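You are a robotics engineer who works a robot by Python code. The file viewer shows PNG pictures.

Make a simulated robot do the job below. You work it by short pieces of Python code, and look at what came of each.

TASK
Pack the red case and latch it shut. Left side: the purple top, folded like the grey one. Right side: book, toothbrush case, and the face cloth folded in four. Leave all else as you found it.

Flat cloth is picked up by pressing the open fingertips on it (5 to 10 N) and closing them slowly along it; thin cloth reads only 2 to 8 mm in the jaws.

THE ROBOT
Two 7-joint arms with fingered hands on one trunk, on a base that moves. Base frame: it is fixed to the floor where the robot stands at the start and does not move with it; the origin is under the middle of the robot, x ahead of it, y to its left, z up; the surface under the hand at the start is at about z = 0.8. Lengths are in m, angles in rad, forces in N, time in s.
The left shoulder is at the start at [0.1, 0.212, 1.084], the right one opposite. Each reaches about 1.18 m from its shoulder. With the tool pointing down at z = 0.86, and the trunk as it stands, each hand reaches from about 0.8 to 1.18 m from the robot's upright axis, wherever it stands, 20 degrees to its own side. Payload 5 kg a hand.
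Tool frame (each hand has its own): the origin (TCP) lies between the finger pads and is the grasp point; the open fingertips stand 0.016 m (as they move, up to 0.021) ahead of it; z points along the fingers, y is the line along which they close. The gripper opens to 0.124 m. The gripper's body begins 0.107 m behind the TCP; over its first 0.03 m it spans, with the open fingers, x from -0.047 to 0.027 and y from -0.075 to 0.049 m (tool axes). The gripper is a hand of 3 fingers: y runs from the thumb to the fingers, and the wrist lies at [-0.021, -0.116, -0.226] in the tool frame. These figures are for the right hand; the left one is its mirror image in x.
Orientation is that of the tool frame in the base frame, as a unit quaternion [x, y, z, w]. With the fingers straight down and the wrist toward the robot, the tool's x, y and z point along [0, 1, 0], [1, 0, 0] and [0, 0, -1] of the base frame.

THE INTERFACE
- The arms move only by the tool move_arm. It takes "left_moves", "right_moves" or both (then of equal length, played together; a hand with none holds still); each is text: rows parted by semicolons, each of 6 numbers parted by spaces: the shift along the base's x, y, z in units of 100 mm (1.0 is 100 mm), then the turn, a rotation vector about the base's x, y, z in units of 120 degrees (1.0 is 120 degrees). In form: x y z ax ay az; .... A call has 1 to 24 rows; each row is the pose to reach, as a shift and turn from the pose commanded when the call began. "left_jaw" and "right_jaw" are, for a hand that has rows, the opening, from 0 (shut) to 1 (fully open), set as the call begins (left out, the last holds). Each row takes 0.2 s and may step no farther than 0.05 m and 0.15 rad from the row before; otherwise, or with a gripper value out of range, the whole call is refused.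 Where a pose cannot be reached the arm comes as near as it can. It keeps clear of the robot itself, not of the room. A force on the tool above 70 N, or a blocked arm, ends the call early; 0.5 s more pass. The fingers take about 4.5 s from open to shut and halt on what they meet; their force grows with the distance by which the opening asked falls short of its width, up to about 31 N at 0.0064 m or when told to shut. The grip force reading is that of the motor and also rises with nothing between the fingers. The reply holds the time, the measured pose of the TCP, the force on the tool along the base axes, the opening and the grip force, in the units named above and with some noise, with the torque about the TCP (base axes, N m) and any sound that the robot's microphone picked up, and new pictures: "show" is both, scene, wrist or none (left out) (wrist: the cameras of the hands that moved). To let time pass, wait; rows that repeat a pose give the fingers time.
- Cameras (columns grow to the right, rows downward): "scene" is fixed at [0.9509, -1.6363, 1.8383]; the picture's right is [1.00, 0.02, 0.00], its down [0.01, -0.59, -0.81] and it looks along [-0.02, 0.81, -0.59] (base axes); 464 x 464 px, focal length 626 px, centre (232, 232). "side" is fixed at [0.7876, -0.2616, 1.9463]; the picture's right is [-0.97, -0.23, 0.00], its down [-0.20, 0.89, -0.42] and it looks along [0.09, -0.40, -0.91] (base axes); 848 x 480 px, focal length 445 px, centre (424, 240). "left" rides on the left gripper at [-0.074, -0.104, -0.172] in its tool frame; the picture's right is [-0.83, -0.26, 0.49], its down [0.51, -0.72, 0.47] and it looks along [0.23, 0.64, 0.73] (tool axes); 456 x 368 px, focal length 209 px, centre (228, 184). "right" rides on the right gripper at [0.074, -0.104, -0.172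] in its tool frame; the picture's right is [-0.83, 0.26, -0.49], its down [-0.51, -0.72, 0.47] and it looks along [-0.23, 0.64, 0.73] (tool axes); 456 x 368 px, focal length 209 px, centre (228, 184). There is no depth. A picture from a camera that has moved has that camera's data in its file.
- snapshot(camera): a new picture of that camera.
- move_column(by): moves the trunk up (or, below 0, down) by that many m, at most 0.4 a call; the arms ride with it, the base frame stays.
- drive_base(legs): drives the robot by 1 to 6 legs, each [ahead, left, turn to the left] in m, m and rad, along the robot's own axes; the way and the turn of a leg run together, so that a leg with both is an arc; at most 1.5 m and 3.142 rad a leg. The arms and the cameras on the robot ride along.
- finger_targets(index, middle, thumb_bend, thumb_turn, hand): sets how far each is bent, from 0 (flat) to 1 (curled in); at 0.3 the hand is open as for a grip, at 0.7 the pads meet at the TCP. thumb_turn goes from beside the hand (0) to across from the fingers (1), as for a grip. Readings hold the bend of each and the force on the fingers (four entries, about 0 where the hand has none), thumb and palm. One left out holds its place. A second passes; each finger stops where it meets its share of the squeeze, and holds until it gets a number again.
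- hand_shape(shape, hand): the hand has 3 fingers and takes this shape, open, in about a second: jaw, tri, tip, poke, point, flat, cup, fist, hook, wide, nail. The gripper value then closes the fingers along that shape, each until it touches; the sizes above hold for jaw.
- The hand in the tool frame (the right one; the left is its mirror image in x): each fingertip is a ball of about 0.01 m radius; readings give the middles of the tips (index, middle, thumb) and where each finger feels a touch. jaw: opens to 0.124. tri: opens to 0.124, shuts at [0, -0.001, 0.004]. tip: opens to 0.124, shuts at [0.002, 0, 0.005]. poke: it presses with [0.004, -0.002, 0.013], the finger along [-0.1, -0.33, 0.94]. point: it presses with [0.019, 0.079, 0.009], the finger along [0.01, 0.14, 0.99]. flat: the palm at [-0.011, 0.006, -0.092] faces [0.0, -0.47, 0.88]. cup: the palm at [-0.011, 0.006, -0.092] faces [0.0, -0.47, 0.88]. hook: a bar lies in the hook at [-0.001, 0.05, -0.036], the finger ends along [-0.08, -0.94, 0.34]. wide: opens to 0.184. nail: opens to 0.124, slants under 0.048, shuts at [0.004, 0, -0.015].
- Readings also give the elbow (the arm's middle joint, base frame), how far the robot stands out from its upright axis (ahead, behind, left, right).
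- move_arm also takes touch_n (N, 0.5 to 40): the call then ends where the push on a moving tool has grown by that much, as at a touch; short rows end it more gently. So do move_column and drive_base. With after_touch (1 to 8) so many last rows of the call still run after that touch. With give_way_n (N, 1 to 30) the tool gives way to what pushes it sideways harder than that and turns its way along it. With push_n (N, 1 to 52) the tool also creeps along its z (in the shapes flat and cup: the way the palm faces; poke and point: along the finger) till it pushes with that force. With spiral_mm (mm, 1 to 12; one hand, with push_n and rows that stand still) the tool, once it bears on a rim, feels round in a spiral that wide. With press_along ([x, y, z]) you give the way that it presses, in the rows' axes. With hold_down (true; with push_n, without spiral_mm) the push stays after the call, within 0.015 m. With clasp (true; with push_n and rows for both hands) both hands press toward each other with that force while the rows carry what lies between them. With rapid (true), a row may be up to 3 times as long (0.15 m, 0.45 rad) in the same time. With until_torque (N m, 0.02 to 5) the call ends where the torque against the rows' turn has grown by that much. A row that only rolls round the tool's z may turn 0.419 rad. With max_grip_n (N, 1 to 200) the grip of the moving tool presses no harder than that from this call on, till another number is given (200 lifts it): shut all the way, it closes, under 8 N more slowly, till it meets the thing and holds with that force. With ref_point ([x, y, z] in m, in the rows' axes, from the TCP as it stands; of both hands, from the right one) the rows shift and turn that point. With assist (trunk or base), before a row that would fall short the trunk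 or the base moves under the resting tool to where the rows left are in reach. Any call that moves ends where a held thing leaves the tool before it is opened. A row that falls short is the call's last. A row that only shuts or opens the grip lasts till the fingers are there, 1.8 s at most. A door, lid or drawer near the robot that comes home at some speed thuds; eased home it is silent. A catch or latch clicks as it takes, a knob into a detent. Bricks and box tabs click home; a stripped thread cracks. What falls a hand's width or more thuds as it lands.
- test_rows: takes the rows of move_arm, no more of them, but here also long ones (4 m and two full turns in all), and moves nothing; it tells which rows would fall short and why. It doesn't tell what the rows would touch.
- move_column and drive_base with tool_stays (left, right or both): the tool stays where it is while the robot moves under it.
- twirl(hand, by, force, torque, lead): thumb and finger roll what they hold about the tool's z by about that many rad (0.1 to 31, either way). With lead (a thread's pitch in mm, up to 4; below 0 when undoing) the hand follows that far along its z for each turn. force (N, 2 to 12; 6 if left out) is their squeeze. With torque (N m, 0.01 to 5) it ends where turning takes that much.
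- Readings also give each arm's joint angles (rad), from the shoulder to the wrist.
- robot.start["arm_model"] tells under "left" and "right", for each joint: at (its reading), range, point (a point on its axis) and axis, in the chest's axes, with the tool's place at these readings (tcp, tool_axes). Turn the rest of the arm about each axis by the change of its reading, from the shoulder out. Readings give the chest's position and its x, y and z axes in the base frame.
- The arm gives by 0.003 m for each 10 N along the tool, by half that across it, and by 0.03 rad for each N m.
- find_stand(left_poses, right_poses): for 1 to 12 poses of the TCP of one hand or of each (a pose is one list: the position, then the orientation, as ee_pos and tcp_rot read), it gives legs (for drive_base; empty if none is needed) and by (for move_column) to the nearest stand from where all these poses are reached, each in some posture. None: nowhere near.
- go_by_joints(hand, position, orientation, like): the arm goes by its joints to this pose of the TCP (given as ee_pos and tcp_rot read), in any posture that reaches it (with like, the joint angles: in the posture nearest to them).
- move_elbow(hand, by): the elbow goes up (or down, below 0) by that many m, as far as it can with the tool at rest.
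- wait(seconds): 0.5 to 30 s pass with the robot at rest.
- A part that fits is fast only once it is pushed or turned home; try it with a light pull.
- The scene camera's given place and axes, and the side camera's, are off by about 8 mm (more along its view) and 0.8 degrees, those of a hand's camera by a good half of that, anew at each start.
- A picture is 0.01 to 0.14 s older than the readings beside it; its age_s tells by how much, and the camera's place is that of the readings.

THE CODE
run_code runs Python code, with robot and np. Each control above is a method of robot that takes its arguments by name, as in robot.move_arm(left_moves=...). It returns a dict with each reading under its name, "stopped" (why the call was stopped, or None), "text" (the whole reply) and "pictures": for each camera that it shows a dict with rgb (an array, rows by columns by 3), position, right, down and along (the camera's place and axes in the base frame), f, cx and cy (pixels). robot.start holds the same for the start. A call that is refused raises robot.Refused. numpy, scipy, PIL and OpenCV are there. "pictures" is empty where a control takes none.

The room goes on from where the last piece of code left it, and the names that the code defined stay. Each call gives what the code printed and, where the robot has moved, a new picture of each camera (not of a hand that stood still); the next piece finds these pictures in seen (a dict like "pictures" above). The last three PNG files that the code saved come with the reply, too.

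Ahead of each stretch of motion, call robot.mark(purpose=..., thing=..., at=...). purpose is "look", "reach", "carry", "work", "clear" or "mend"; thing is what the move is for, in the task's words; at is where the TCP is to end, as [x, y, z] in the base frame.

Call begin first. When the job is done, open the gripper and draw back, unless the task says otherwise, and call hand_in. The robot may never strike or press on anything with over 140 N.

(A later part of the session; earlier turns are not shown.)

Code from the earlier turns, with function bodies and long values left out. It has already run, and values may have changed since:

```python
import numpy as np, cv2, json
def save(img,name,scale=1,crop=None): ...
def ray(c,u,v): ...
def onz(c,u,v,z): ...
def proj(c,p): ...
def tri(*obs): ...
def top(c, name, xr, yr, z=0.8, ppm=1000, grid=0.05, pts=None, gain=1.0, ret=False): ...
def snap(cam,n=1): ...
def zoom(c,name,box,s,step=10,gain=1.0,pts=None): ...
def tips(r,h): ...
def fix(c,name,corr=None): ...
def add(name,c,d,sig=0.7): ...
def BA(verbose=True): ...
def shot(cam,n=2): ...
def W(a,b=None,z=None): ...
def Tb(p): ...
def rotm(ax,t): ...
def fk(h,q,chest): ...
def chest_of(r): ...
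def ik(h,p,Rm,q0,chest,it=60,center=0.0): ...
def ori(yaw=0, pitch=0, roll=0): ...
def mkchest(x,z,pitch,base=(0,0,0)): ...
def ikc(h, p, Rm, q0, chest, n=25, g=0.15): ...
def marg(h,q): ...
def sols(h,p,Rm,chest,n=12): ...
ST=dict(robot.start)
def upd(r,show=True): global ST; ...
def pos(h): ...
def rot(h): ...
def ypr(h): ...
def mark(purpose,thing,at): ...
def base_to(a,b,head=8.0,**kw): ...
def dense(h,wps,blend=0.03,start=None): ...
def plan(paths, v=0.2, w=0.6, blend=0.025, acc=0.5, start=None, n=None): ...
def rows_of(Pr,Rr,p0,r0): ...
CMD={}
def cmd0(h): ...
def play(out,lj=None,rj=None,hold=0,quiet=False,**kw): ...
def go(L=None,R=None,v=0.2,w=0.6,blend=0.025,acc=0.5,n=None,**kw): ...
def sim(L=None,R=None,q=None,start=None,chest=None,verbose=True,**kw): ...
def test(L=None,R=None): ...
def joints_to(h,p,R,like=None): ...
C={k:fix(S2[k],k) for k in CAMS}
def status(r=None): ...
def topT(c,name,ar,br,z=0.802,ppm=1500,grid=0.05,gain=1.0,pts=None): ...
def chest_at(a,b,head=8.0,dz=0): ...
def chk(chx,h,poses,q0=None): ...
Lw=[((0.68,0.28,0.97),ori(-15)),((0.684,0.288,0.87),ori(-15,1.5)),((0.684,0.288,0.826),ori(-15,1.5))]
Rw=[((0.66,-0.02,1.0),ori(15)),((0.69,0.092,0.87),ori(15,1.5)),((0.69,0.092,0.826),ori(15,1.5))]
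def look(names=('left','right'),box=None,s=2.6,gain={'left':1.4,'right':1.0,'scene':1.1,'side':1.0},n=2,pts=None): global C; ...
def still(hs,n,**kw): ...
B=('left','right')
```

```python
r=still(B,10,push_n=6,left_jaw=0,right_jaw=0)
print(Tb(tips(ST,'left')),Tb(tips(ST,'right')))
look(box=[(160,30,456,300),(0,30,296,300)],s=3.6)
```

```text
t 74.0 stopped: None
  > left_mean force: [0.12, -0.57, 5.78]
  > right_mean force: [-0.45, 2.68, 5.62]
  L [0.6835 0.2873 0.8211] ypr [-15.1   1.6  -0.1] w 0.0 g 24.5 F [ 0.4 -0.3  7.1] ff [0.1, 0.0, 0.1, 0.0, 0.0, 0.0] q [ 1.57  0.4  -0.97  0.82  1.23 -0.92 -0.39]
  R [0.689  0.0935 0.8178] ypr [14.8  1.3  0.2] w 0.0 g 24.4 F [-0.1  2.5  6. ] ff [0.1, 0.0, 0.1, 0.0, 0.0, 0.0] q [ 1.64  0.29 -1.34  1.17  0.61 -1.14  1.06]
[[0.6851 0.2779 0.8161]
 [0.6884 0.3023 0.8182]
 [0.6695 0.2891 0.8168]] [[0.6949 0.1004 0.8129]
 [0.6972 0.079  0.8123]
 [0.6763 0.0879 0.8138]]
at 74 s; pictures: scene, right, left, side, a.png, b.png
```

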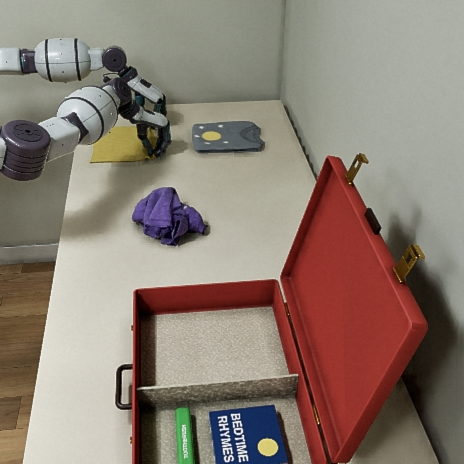

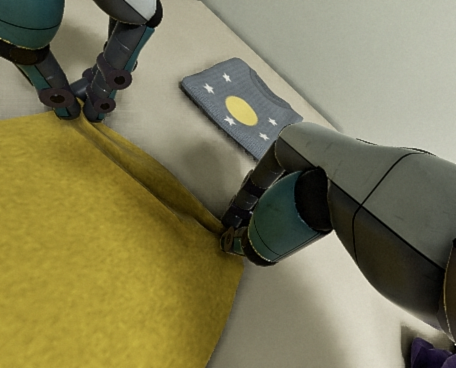

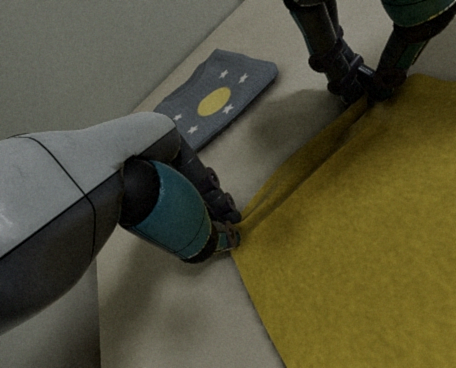

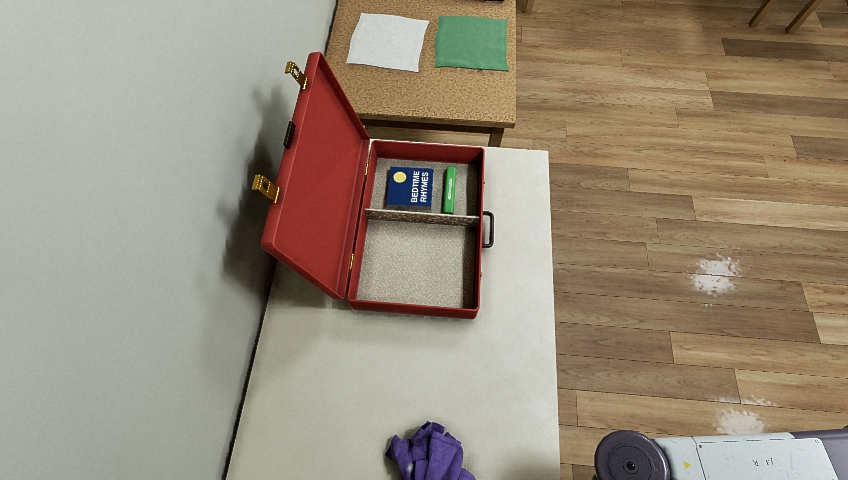

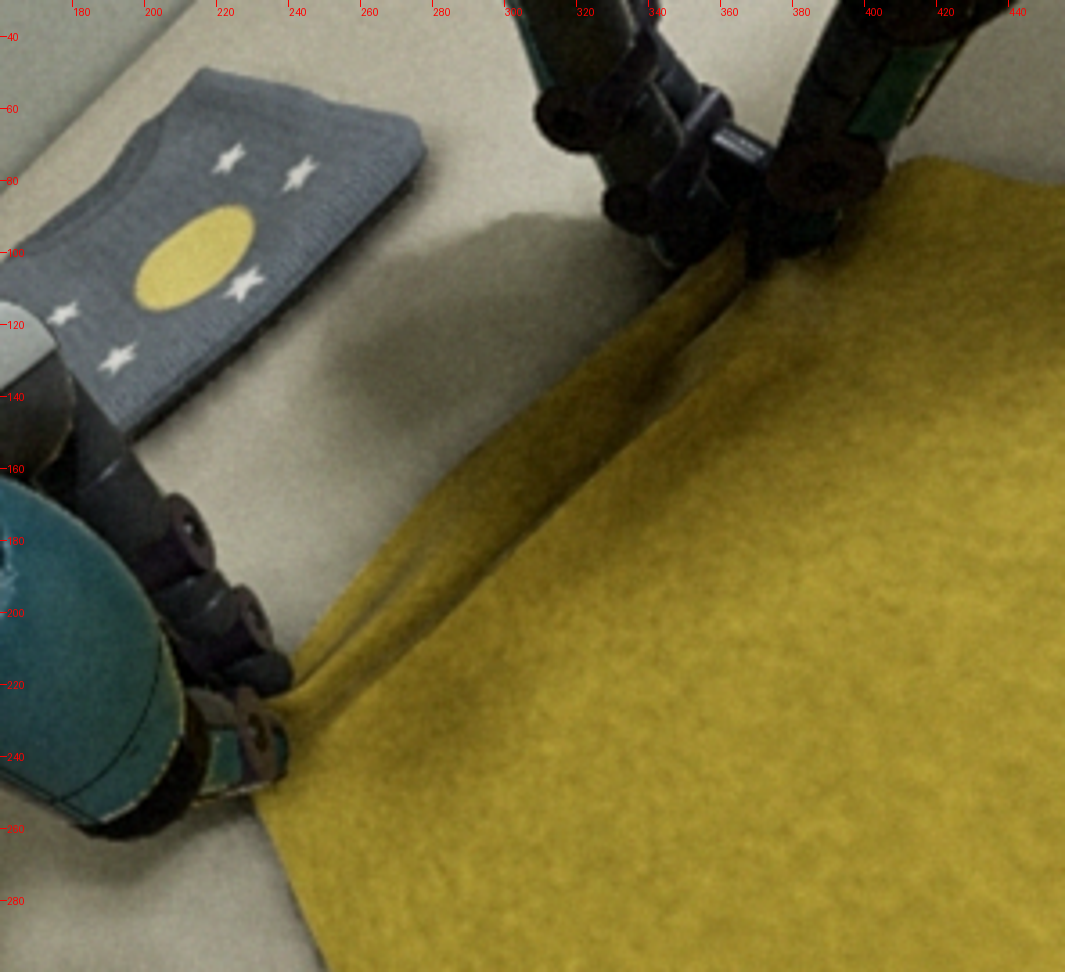

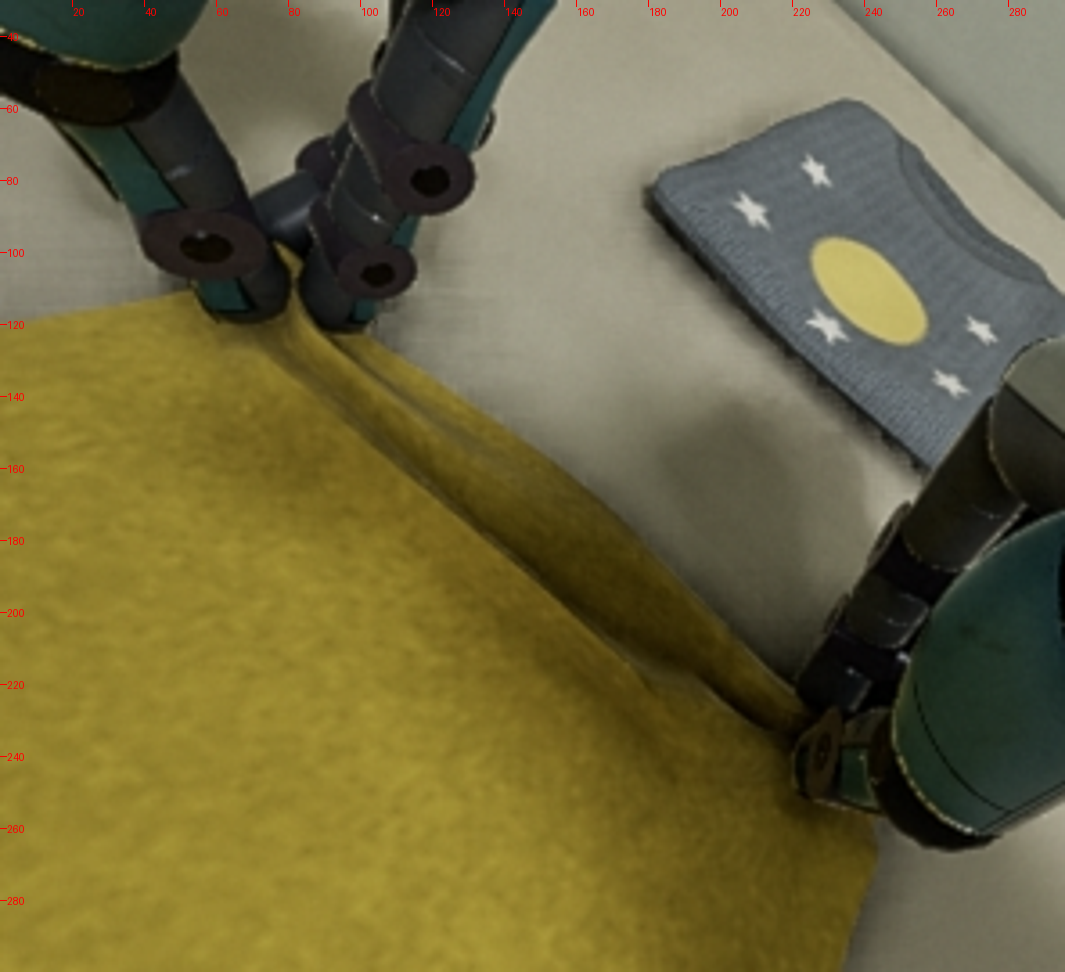

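```python
topT(shot('scene',2),'c.png',(0.4,0.8),(-0.05,0.4),ppm=2000)
mark('work','face cloth',(0.51,0.19,0.83))
Lw=[((0.672,0.286,0.855),ori(-15,5)),((0.61,0.285,0.89),ori(-15,18))]
Rw=[((0.677,0.096,0.853),ori(15,5)),((0.615,0.095,0.888),ori(15,18))]
go(L=Lw,R=Rw,v=0.1)
look(s=2.4)
```

```text
t 76.0 stopped: None
  L [0.6101 0.286  0.8856] ypr [-15.1  17.7   0. ] w 0.0 g 24.8 F [ 0.3  0.2 -0.1] ff [0.0, 0.0, 0.1, 0.1, 0.0, 0.1] q [ 1.36  0.69 -0.85  1.36  1.2  -0.75 -0.21]
  R [0.6162 0.0935 0.8838] ypr [15.2 18.   0. ] w 0.0 g 25.1 F [ 0.5  0.  -0.5] ff [0.0, 0.0, 0.0, 0.0, 0.1, 0.1] q [ 1.6   0.41 -1.38  1.61  0.25 -1.3   1.35]
at 76 s; pictures: scene, right, left, side, c.png, a.png, b.png
```

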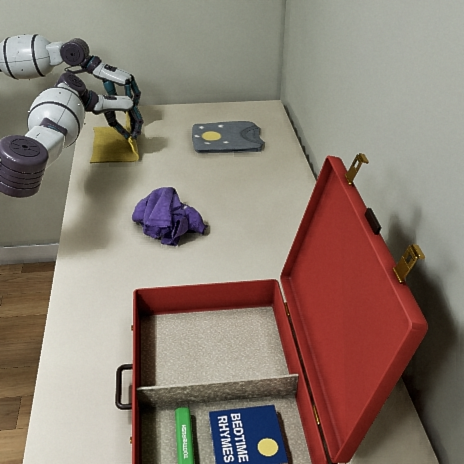

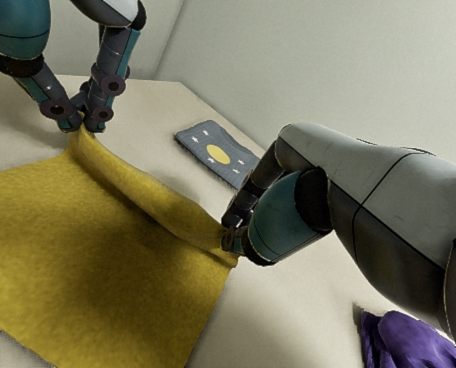

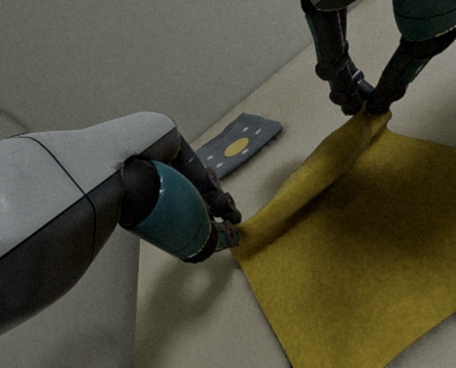

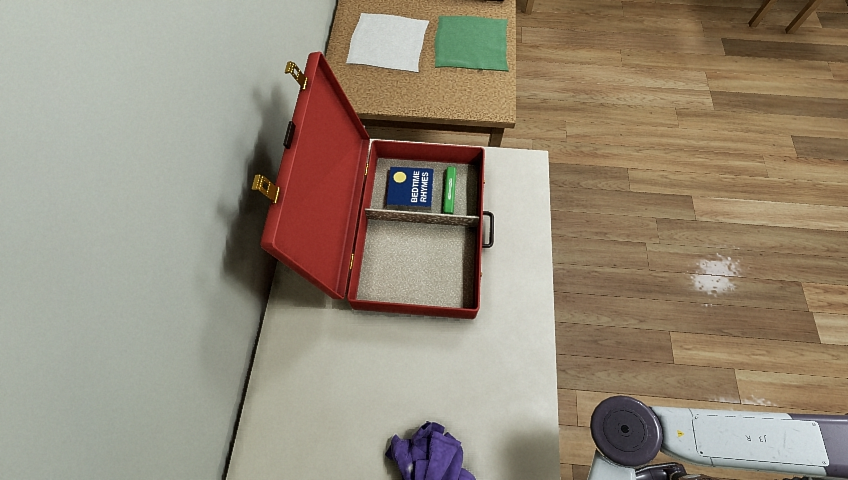

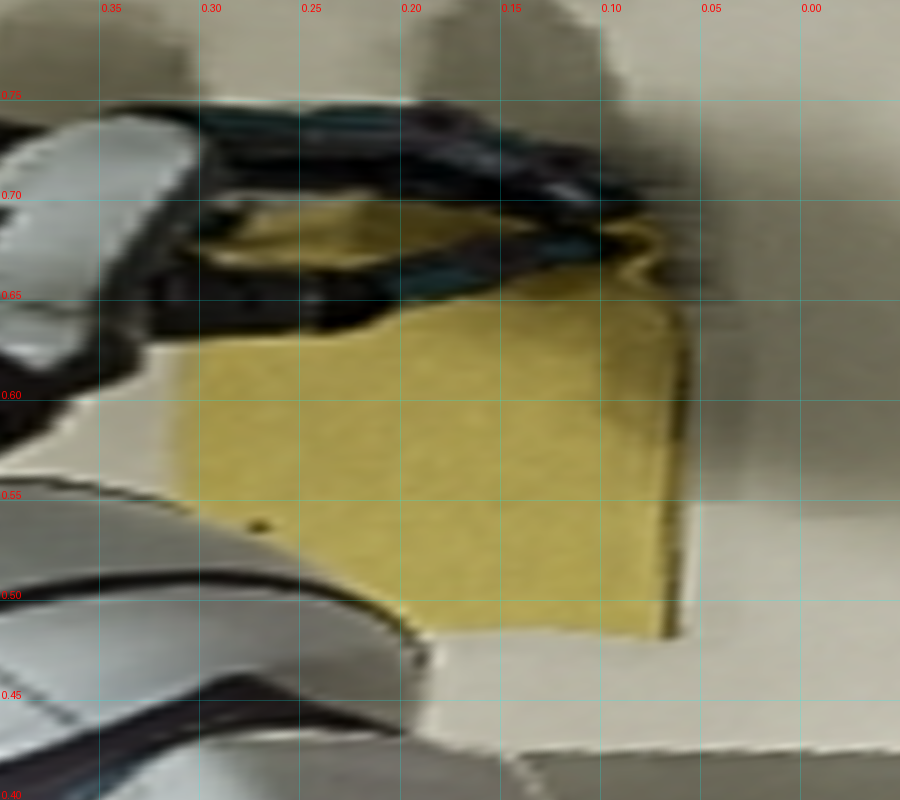

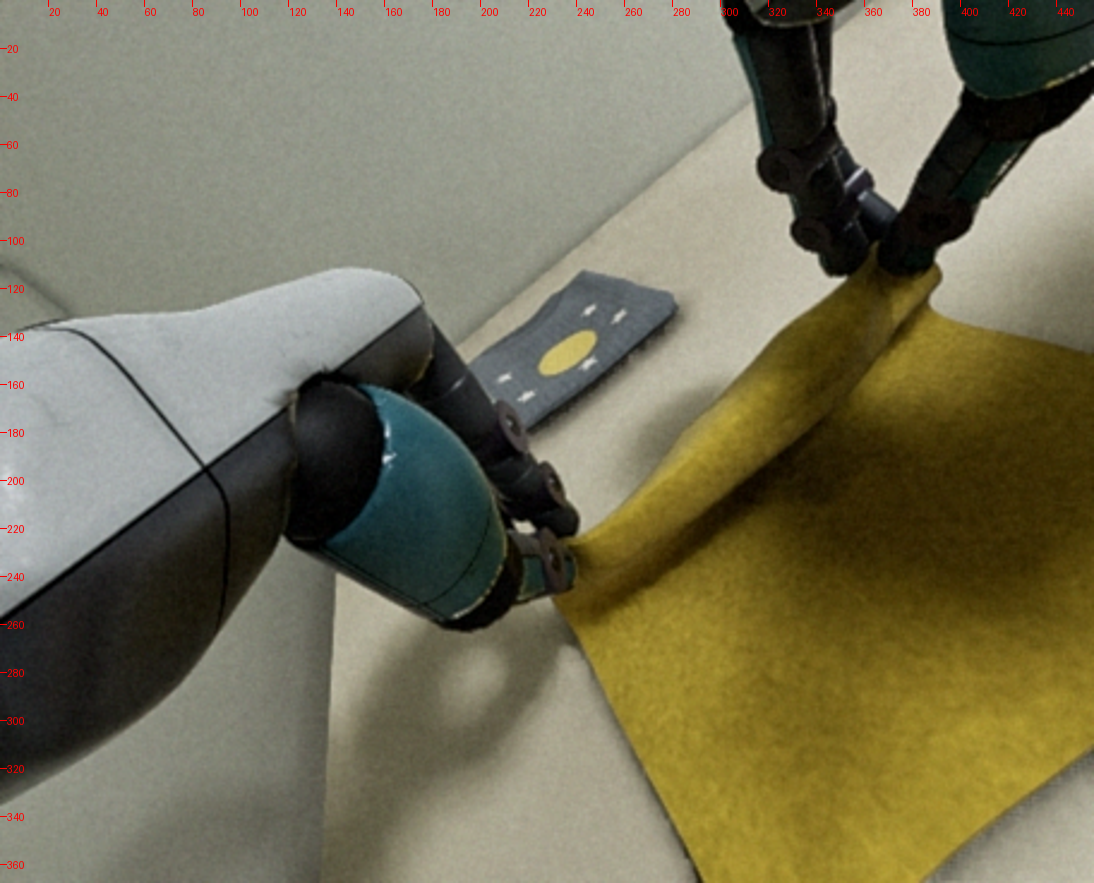

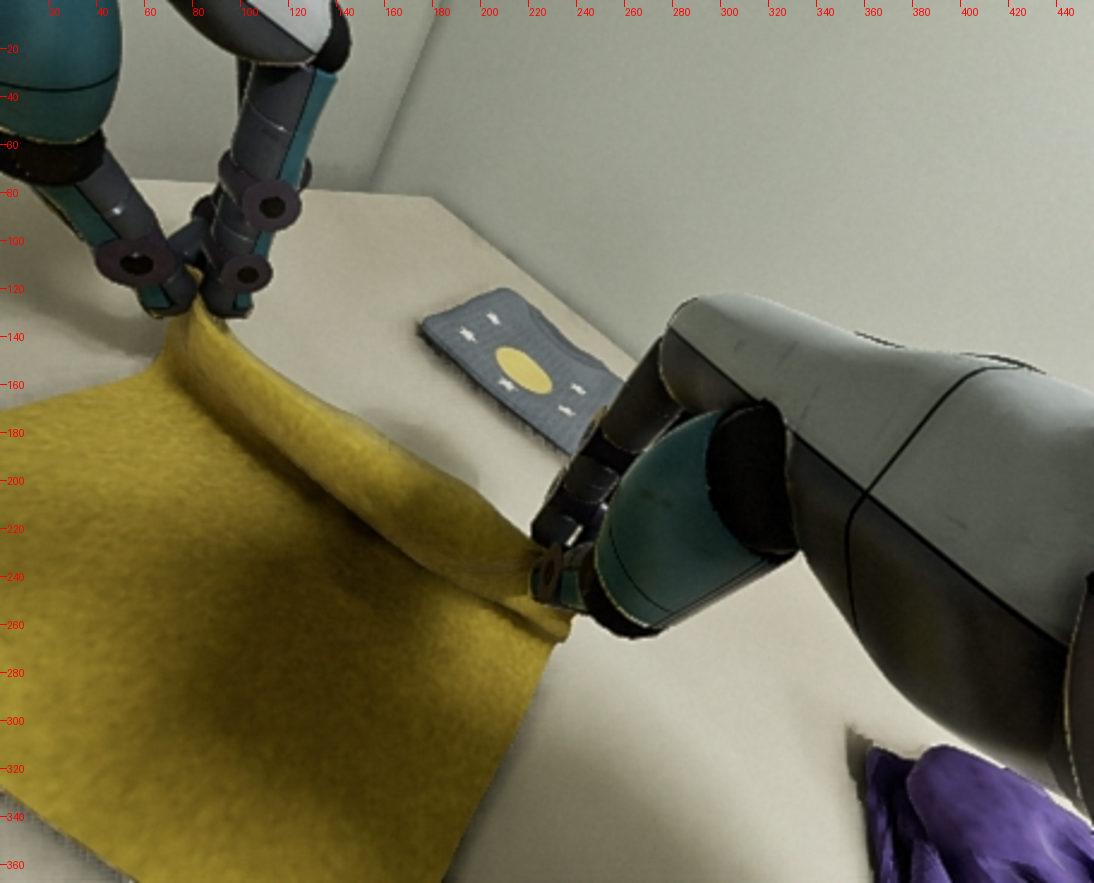

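```python
Lw=[((0.55,0.286,0.875),ori(-15,30)),((0.502,0.287,0.83),ori(-15,40))]
Rw=[((0.555,0.094,0.873),ori(15,30)),((0.507,0.093,0.828),ori(15,40))]
sim(L=Lw,R=Rw,v=0.1)
go(L=Lw,R=Rw,v=0.1)
print(Tb(ST['left_elbow']),Tb(ST['right_elbow']))
look(('left','right','scene'),s=[2.4,2.4,7],box=[(0,0,456,368),(0,0,456,368),(50,90,190,190)])
```

```text
left rows 8 min margin 0.90 max err 0.000 q end [ 0.75  0.61 -0.26  1.61  1.4  -0.54 -0.75] elbow end [-0.15  0.3   0.88] elbow zmin 0.88
right rows 8 min margin 0.63 max err 0.000 q end [ 1.09  0.35 -1.17  1.8  -0.57 -1.32  1.35] elbow end [ 0.25 -0.43  0.89] elbow zmin 0.89
t 78.5 stopped: None
  L [0.5022 0.2872 0.8307] ypr [-14.9  40.3  -0.1] w 0.0 g 25.0 F [0.2 0.2 1.4] ff [0.0, 0.0, 0.1, 0.0, 0.0, 0.0] q [ 0.95  0.89 -0.72  1.61  1.69 -0.2  -0.73]
  R [0.5067 0.0932 0.8281] ypr [15.  40.2 -0.1] w 0.0 g 24.6 F [ 0.8 -0.2 -0.7] ff [0.0, 0.0, 0.0, 0.1, 0.0, 0.1] q [ 1.44  0.41 -1.58  1.8  -0.38 -1.48  1.66]
[-0.1573  0.3969  0.98  ] [ 0.3408 -0.4214  0.995 ]
at 79 s; pictures: scene, right, left, side, a.png, b.png, c.png
```

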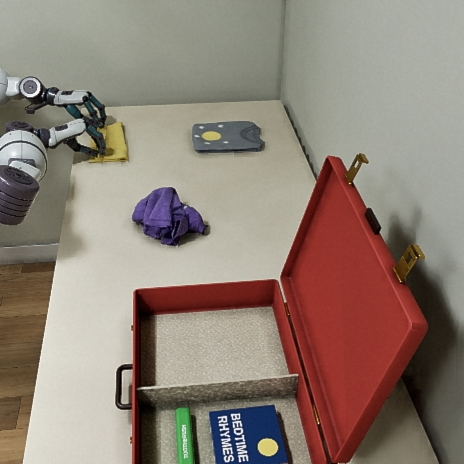

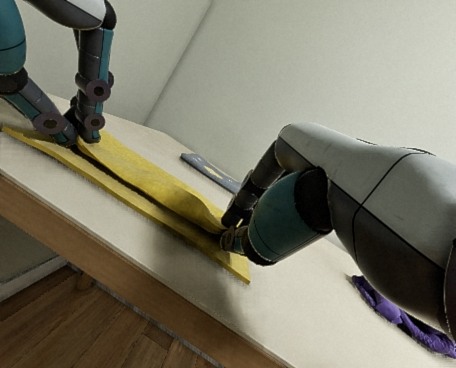

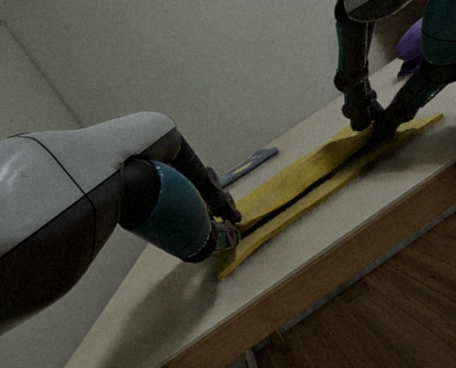

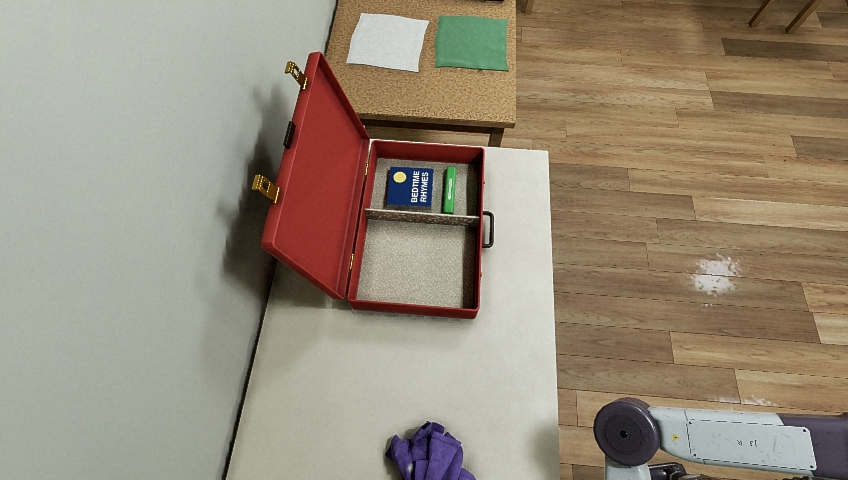

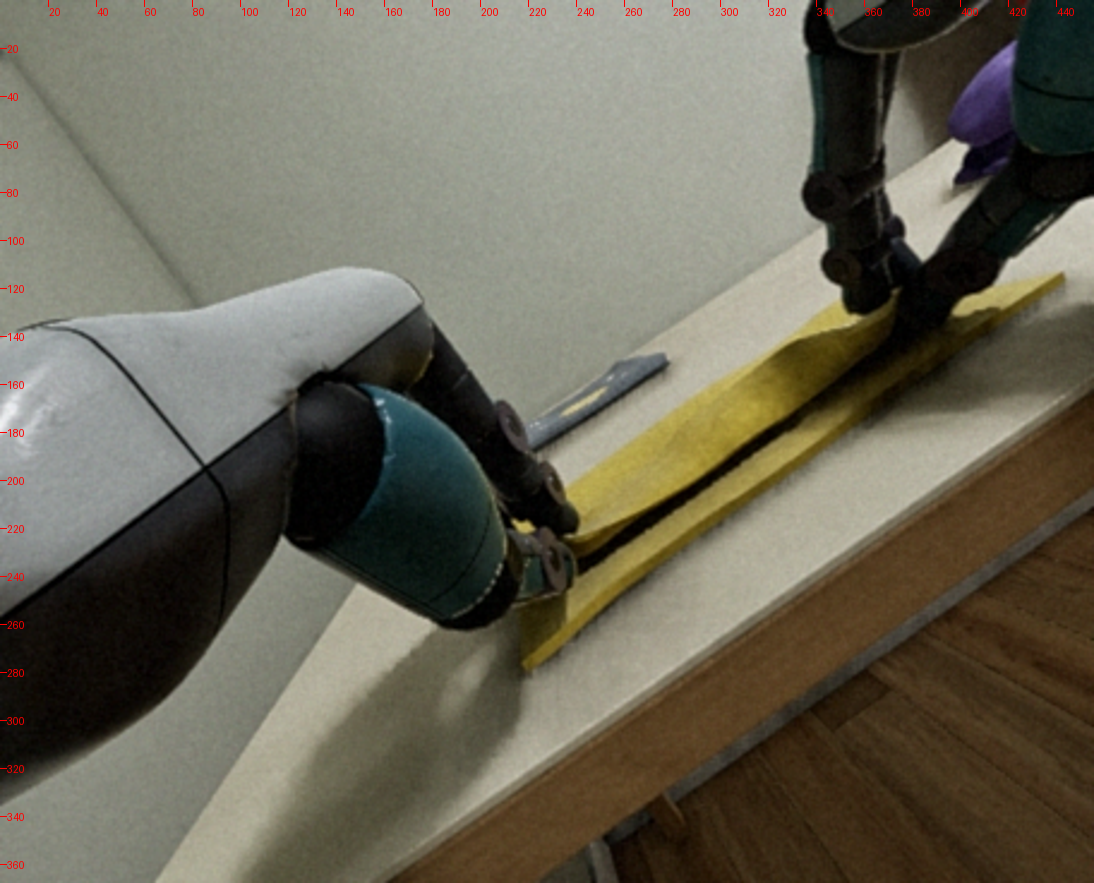

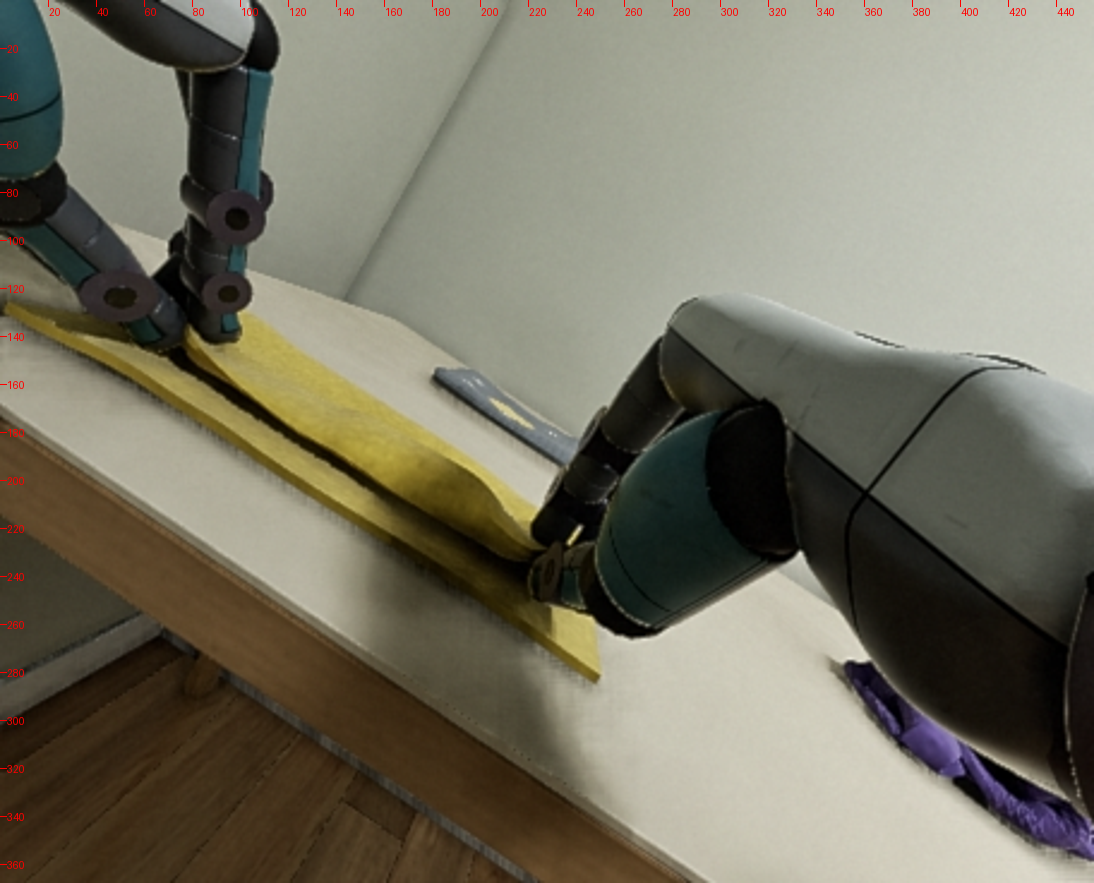

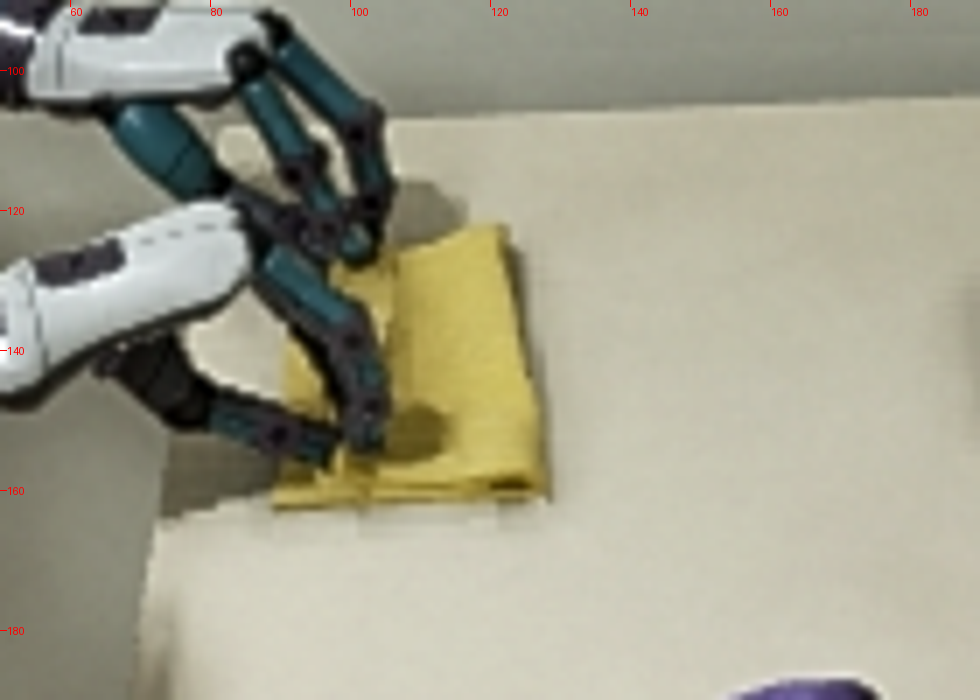

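```python
mark('clear','face cloth',(0.49,0.19,0.85))
go(L=[((0.499,0.287,0.842),ori(-15,40))],R=[((0.504,0.093,0.839),ori(15,40))],n=4,hold=1,lj=0.22,rj=0.22)
look(('left','right','scene'),s=[2.4,2.4,7],box=[(0,0,456,368),(0,0,456,368),(50,90,190,190)])
```

```text
t 79.9 stopped: None
  L [0.4997 0.2872 0.8419] ypr [-14.9  40.3  -0.1] w 0.0278 g 0.1 F [0.1 0.3 0.5] ff [0.0, 0.0, 0.0, 0.1, 0.0, 0.0] q [ 0.97  0.91 -0.74  1.64  1.64 -0.18 -0.65]
  R [0.504  0.0937 0.8389] ypr [15.  40.2 -0.1] w 0.0289 g 0.1 F [ 1.  -0.2 -0.9] ff [0.0, 0.0, 0.0, 0.1, 0.1, 0.0] q [ 1.44  0.41 -1.57  1.82 -0.37 -1.49  1.65]
at 80 s; pictures: scene, right, left, side, a.png, b.png, c.png
```

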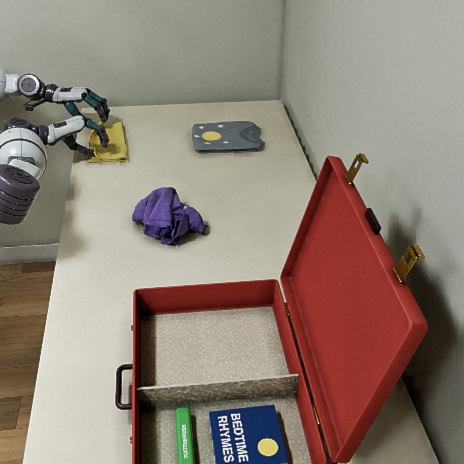

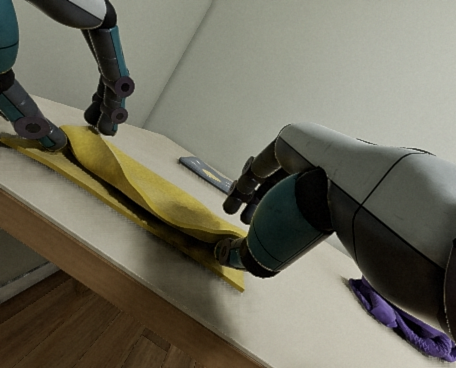

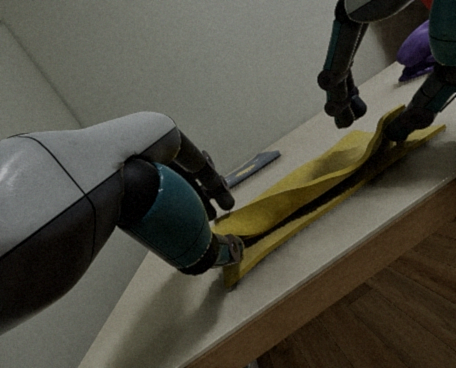

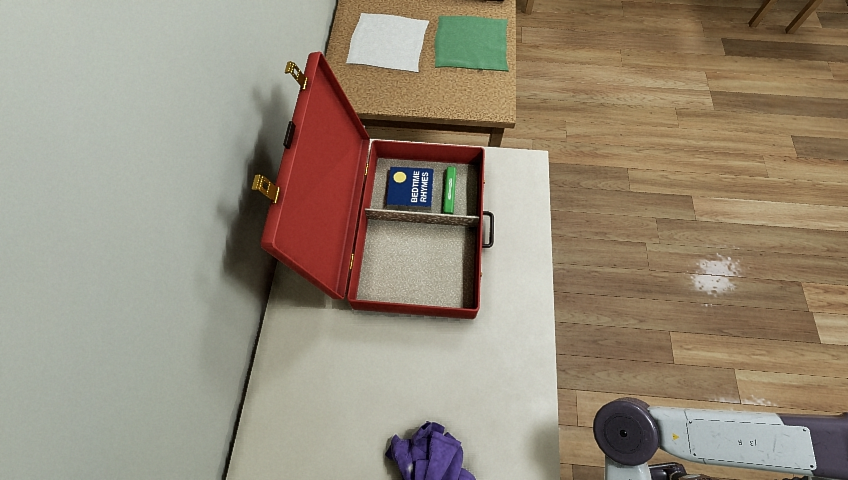

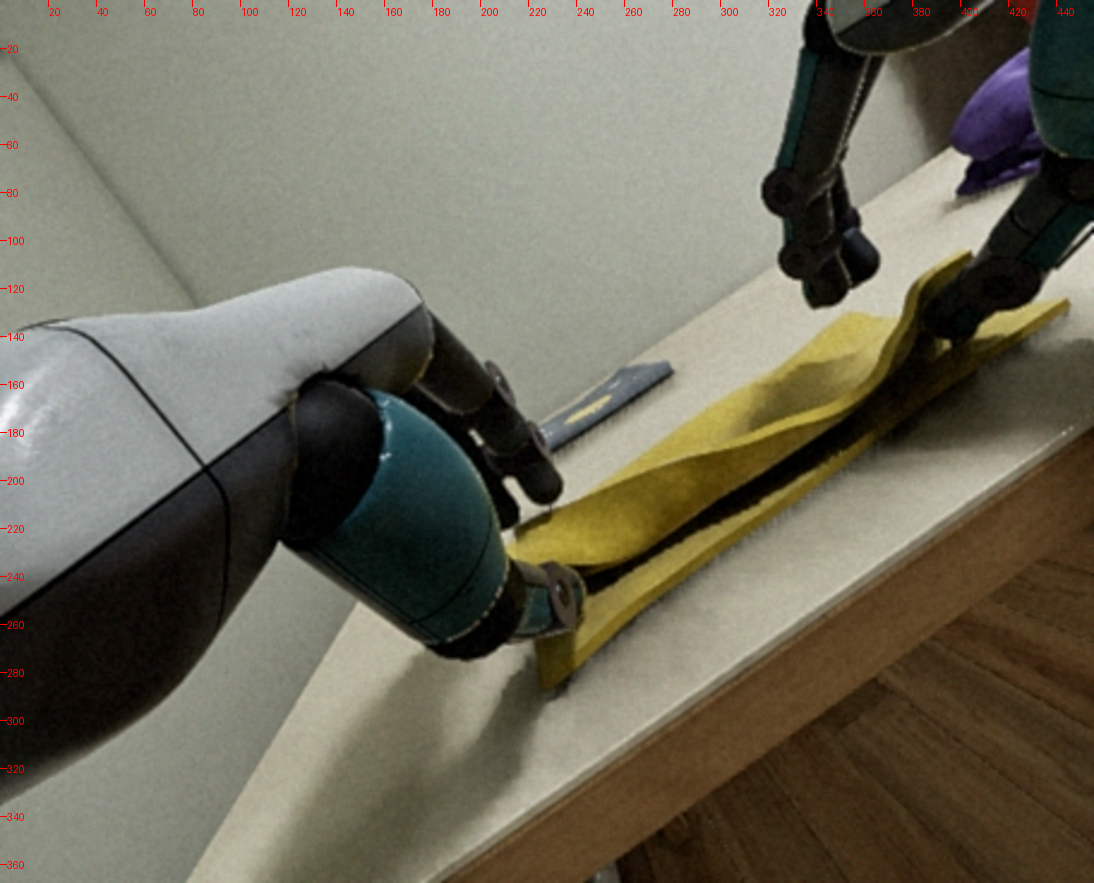

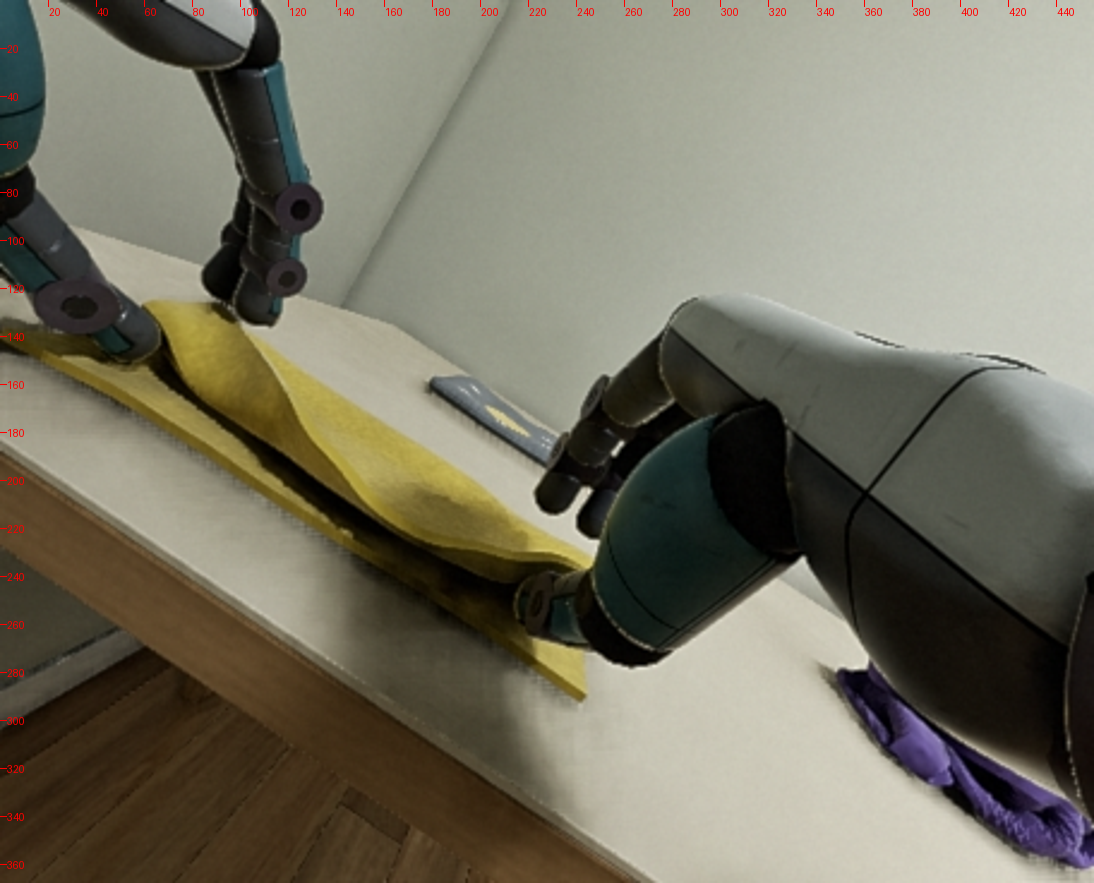

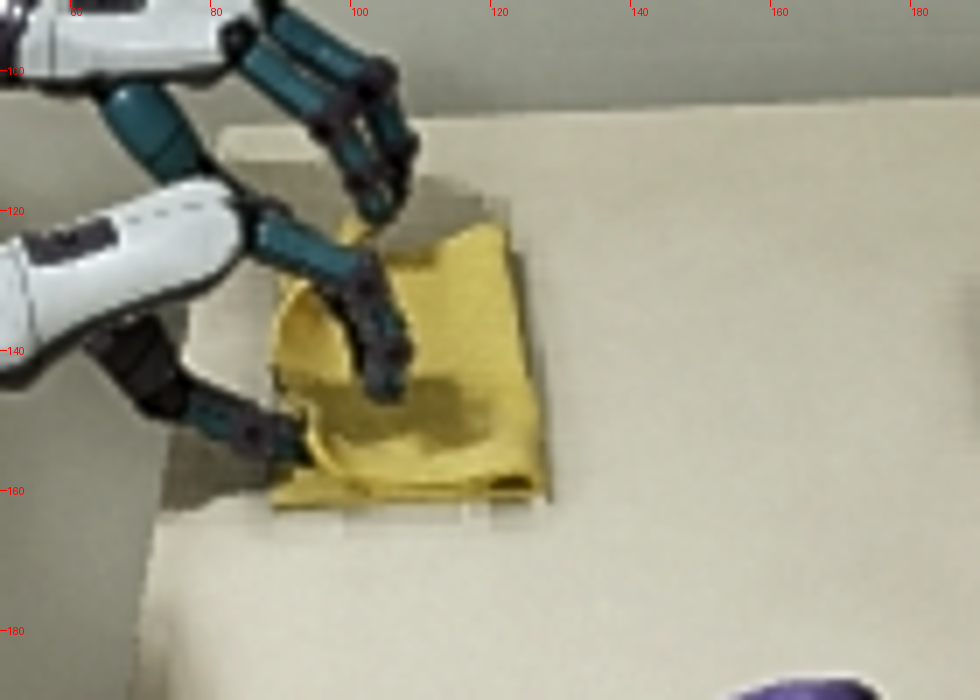

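```python
mark('clear','face cloth',(0.46,0.19,0.93))
go(L=[((0.445,0.292,0.84),ori(-15,40)),((0.46,0.31,0.95),ori(-15,15))],R=[((0.45,0.088,0.838),ori(15,40)),((0.47,0.07,0.95),ori(15,15))],v=0.13,blend=0.012)
look(('left','right'),s=2.4)
topT(shot('scene',2),'c.png',(0.4,0.8),(-0.05,0.4),ppm=2000,z=0.808)
```

```text
t 82.2 stopped: None
  L [0.4598 0.31   0.9495] ypr [-15.1  15.3   0.1] w 0.0278 g 0.1 F [0.2 0.1 0. ] ff [0.0, 0.1, 0.0, 0.0, 0.0, 0.1] q [ 1.26  1.02 -0.79  1.77  1.25 -0.82 -0.03]
  R [0.4696 0.0708 0.9504] ypr [14.9 15.   0. ] w 0.0289 g 0.1 F [ 0.3  0.2 -0.3] ff [0.0, 0.1, 0.0, 0.1, 0.0, 0.1] q [ 1.56  0.44 -1.3   1.99  0.28 -1.67  1.37]
at 82 s; pictures: scene, right, left, side, a.png, b.png, c.png
```

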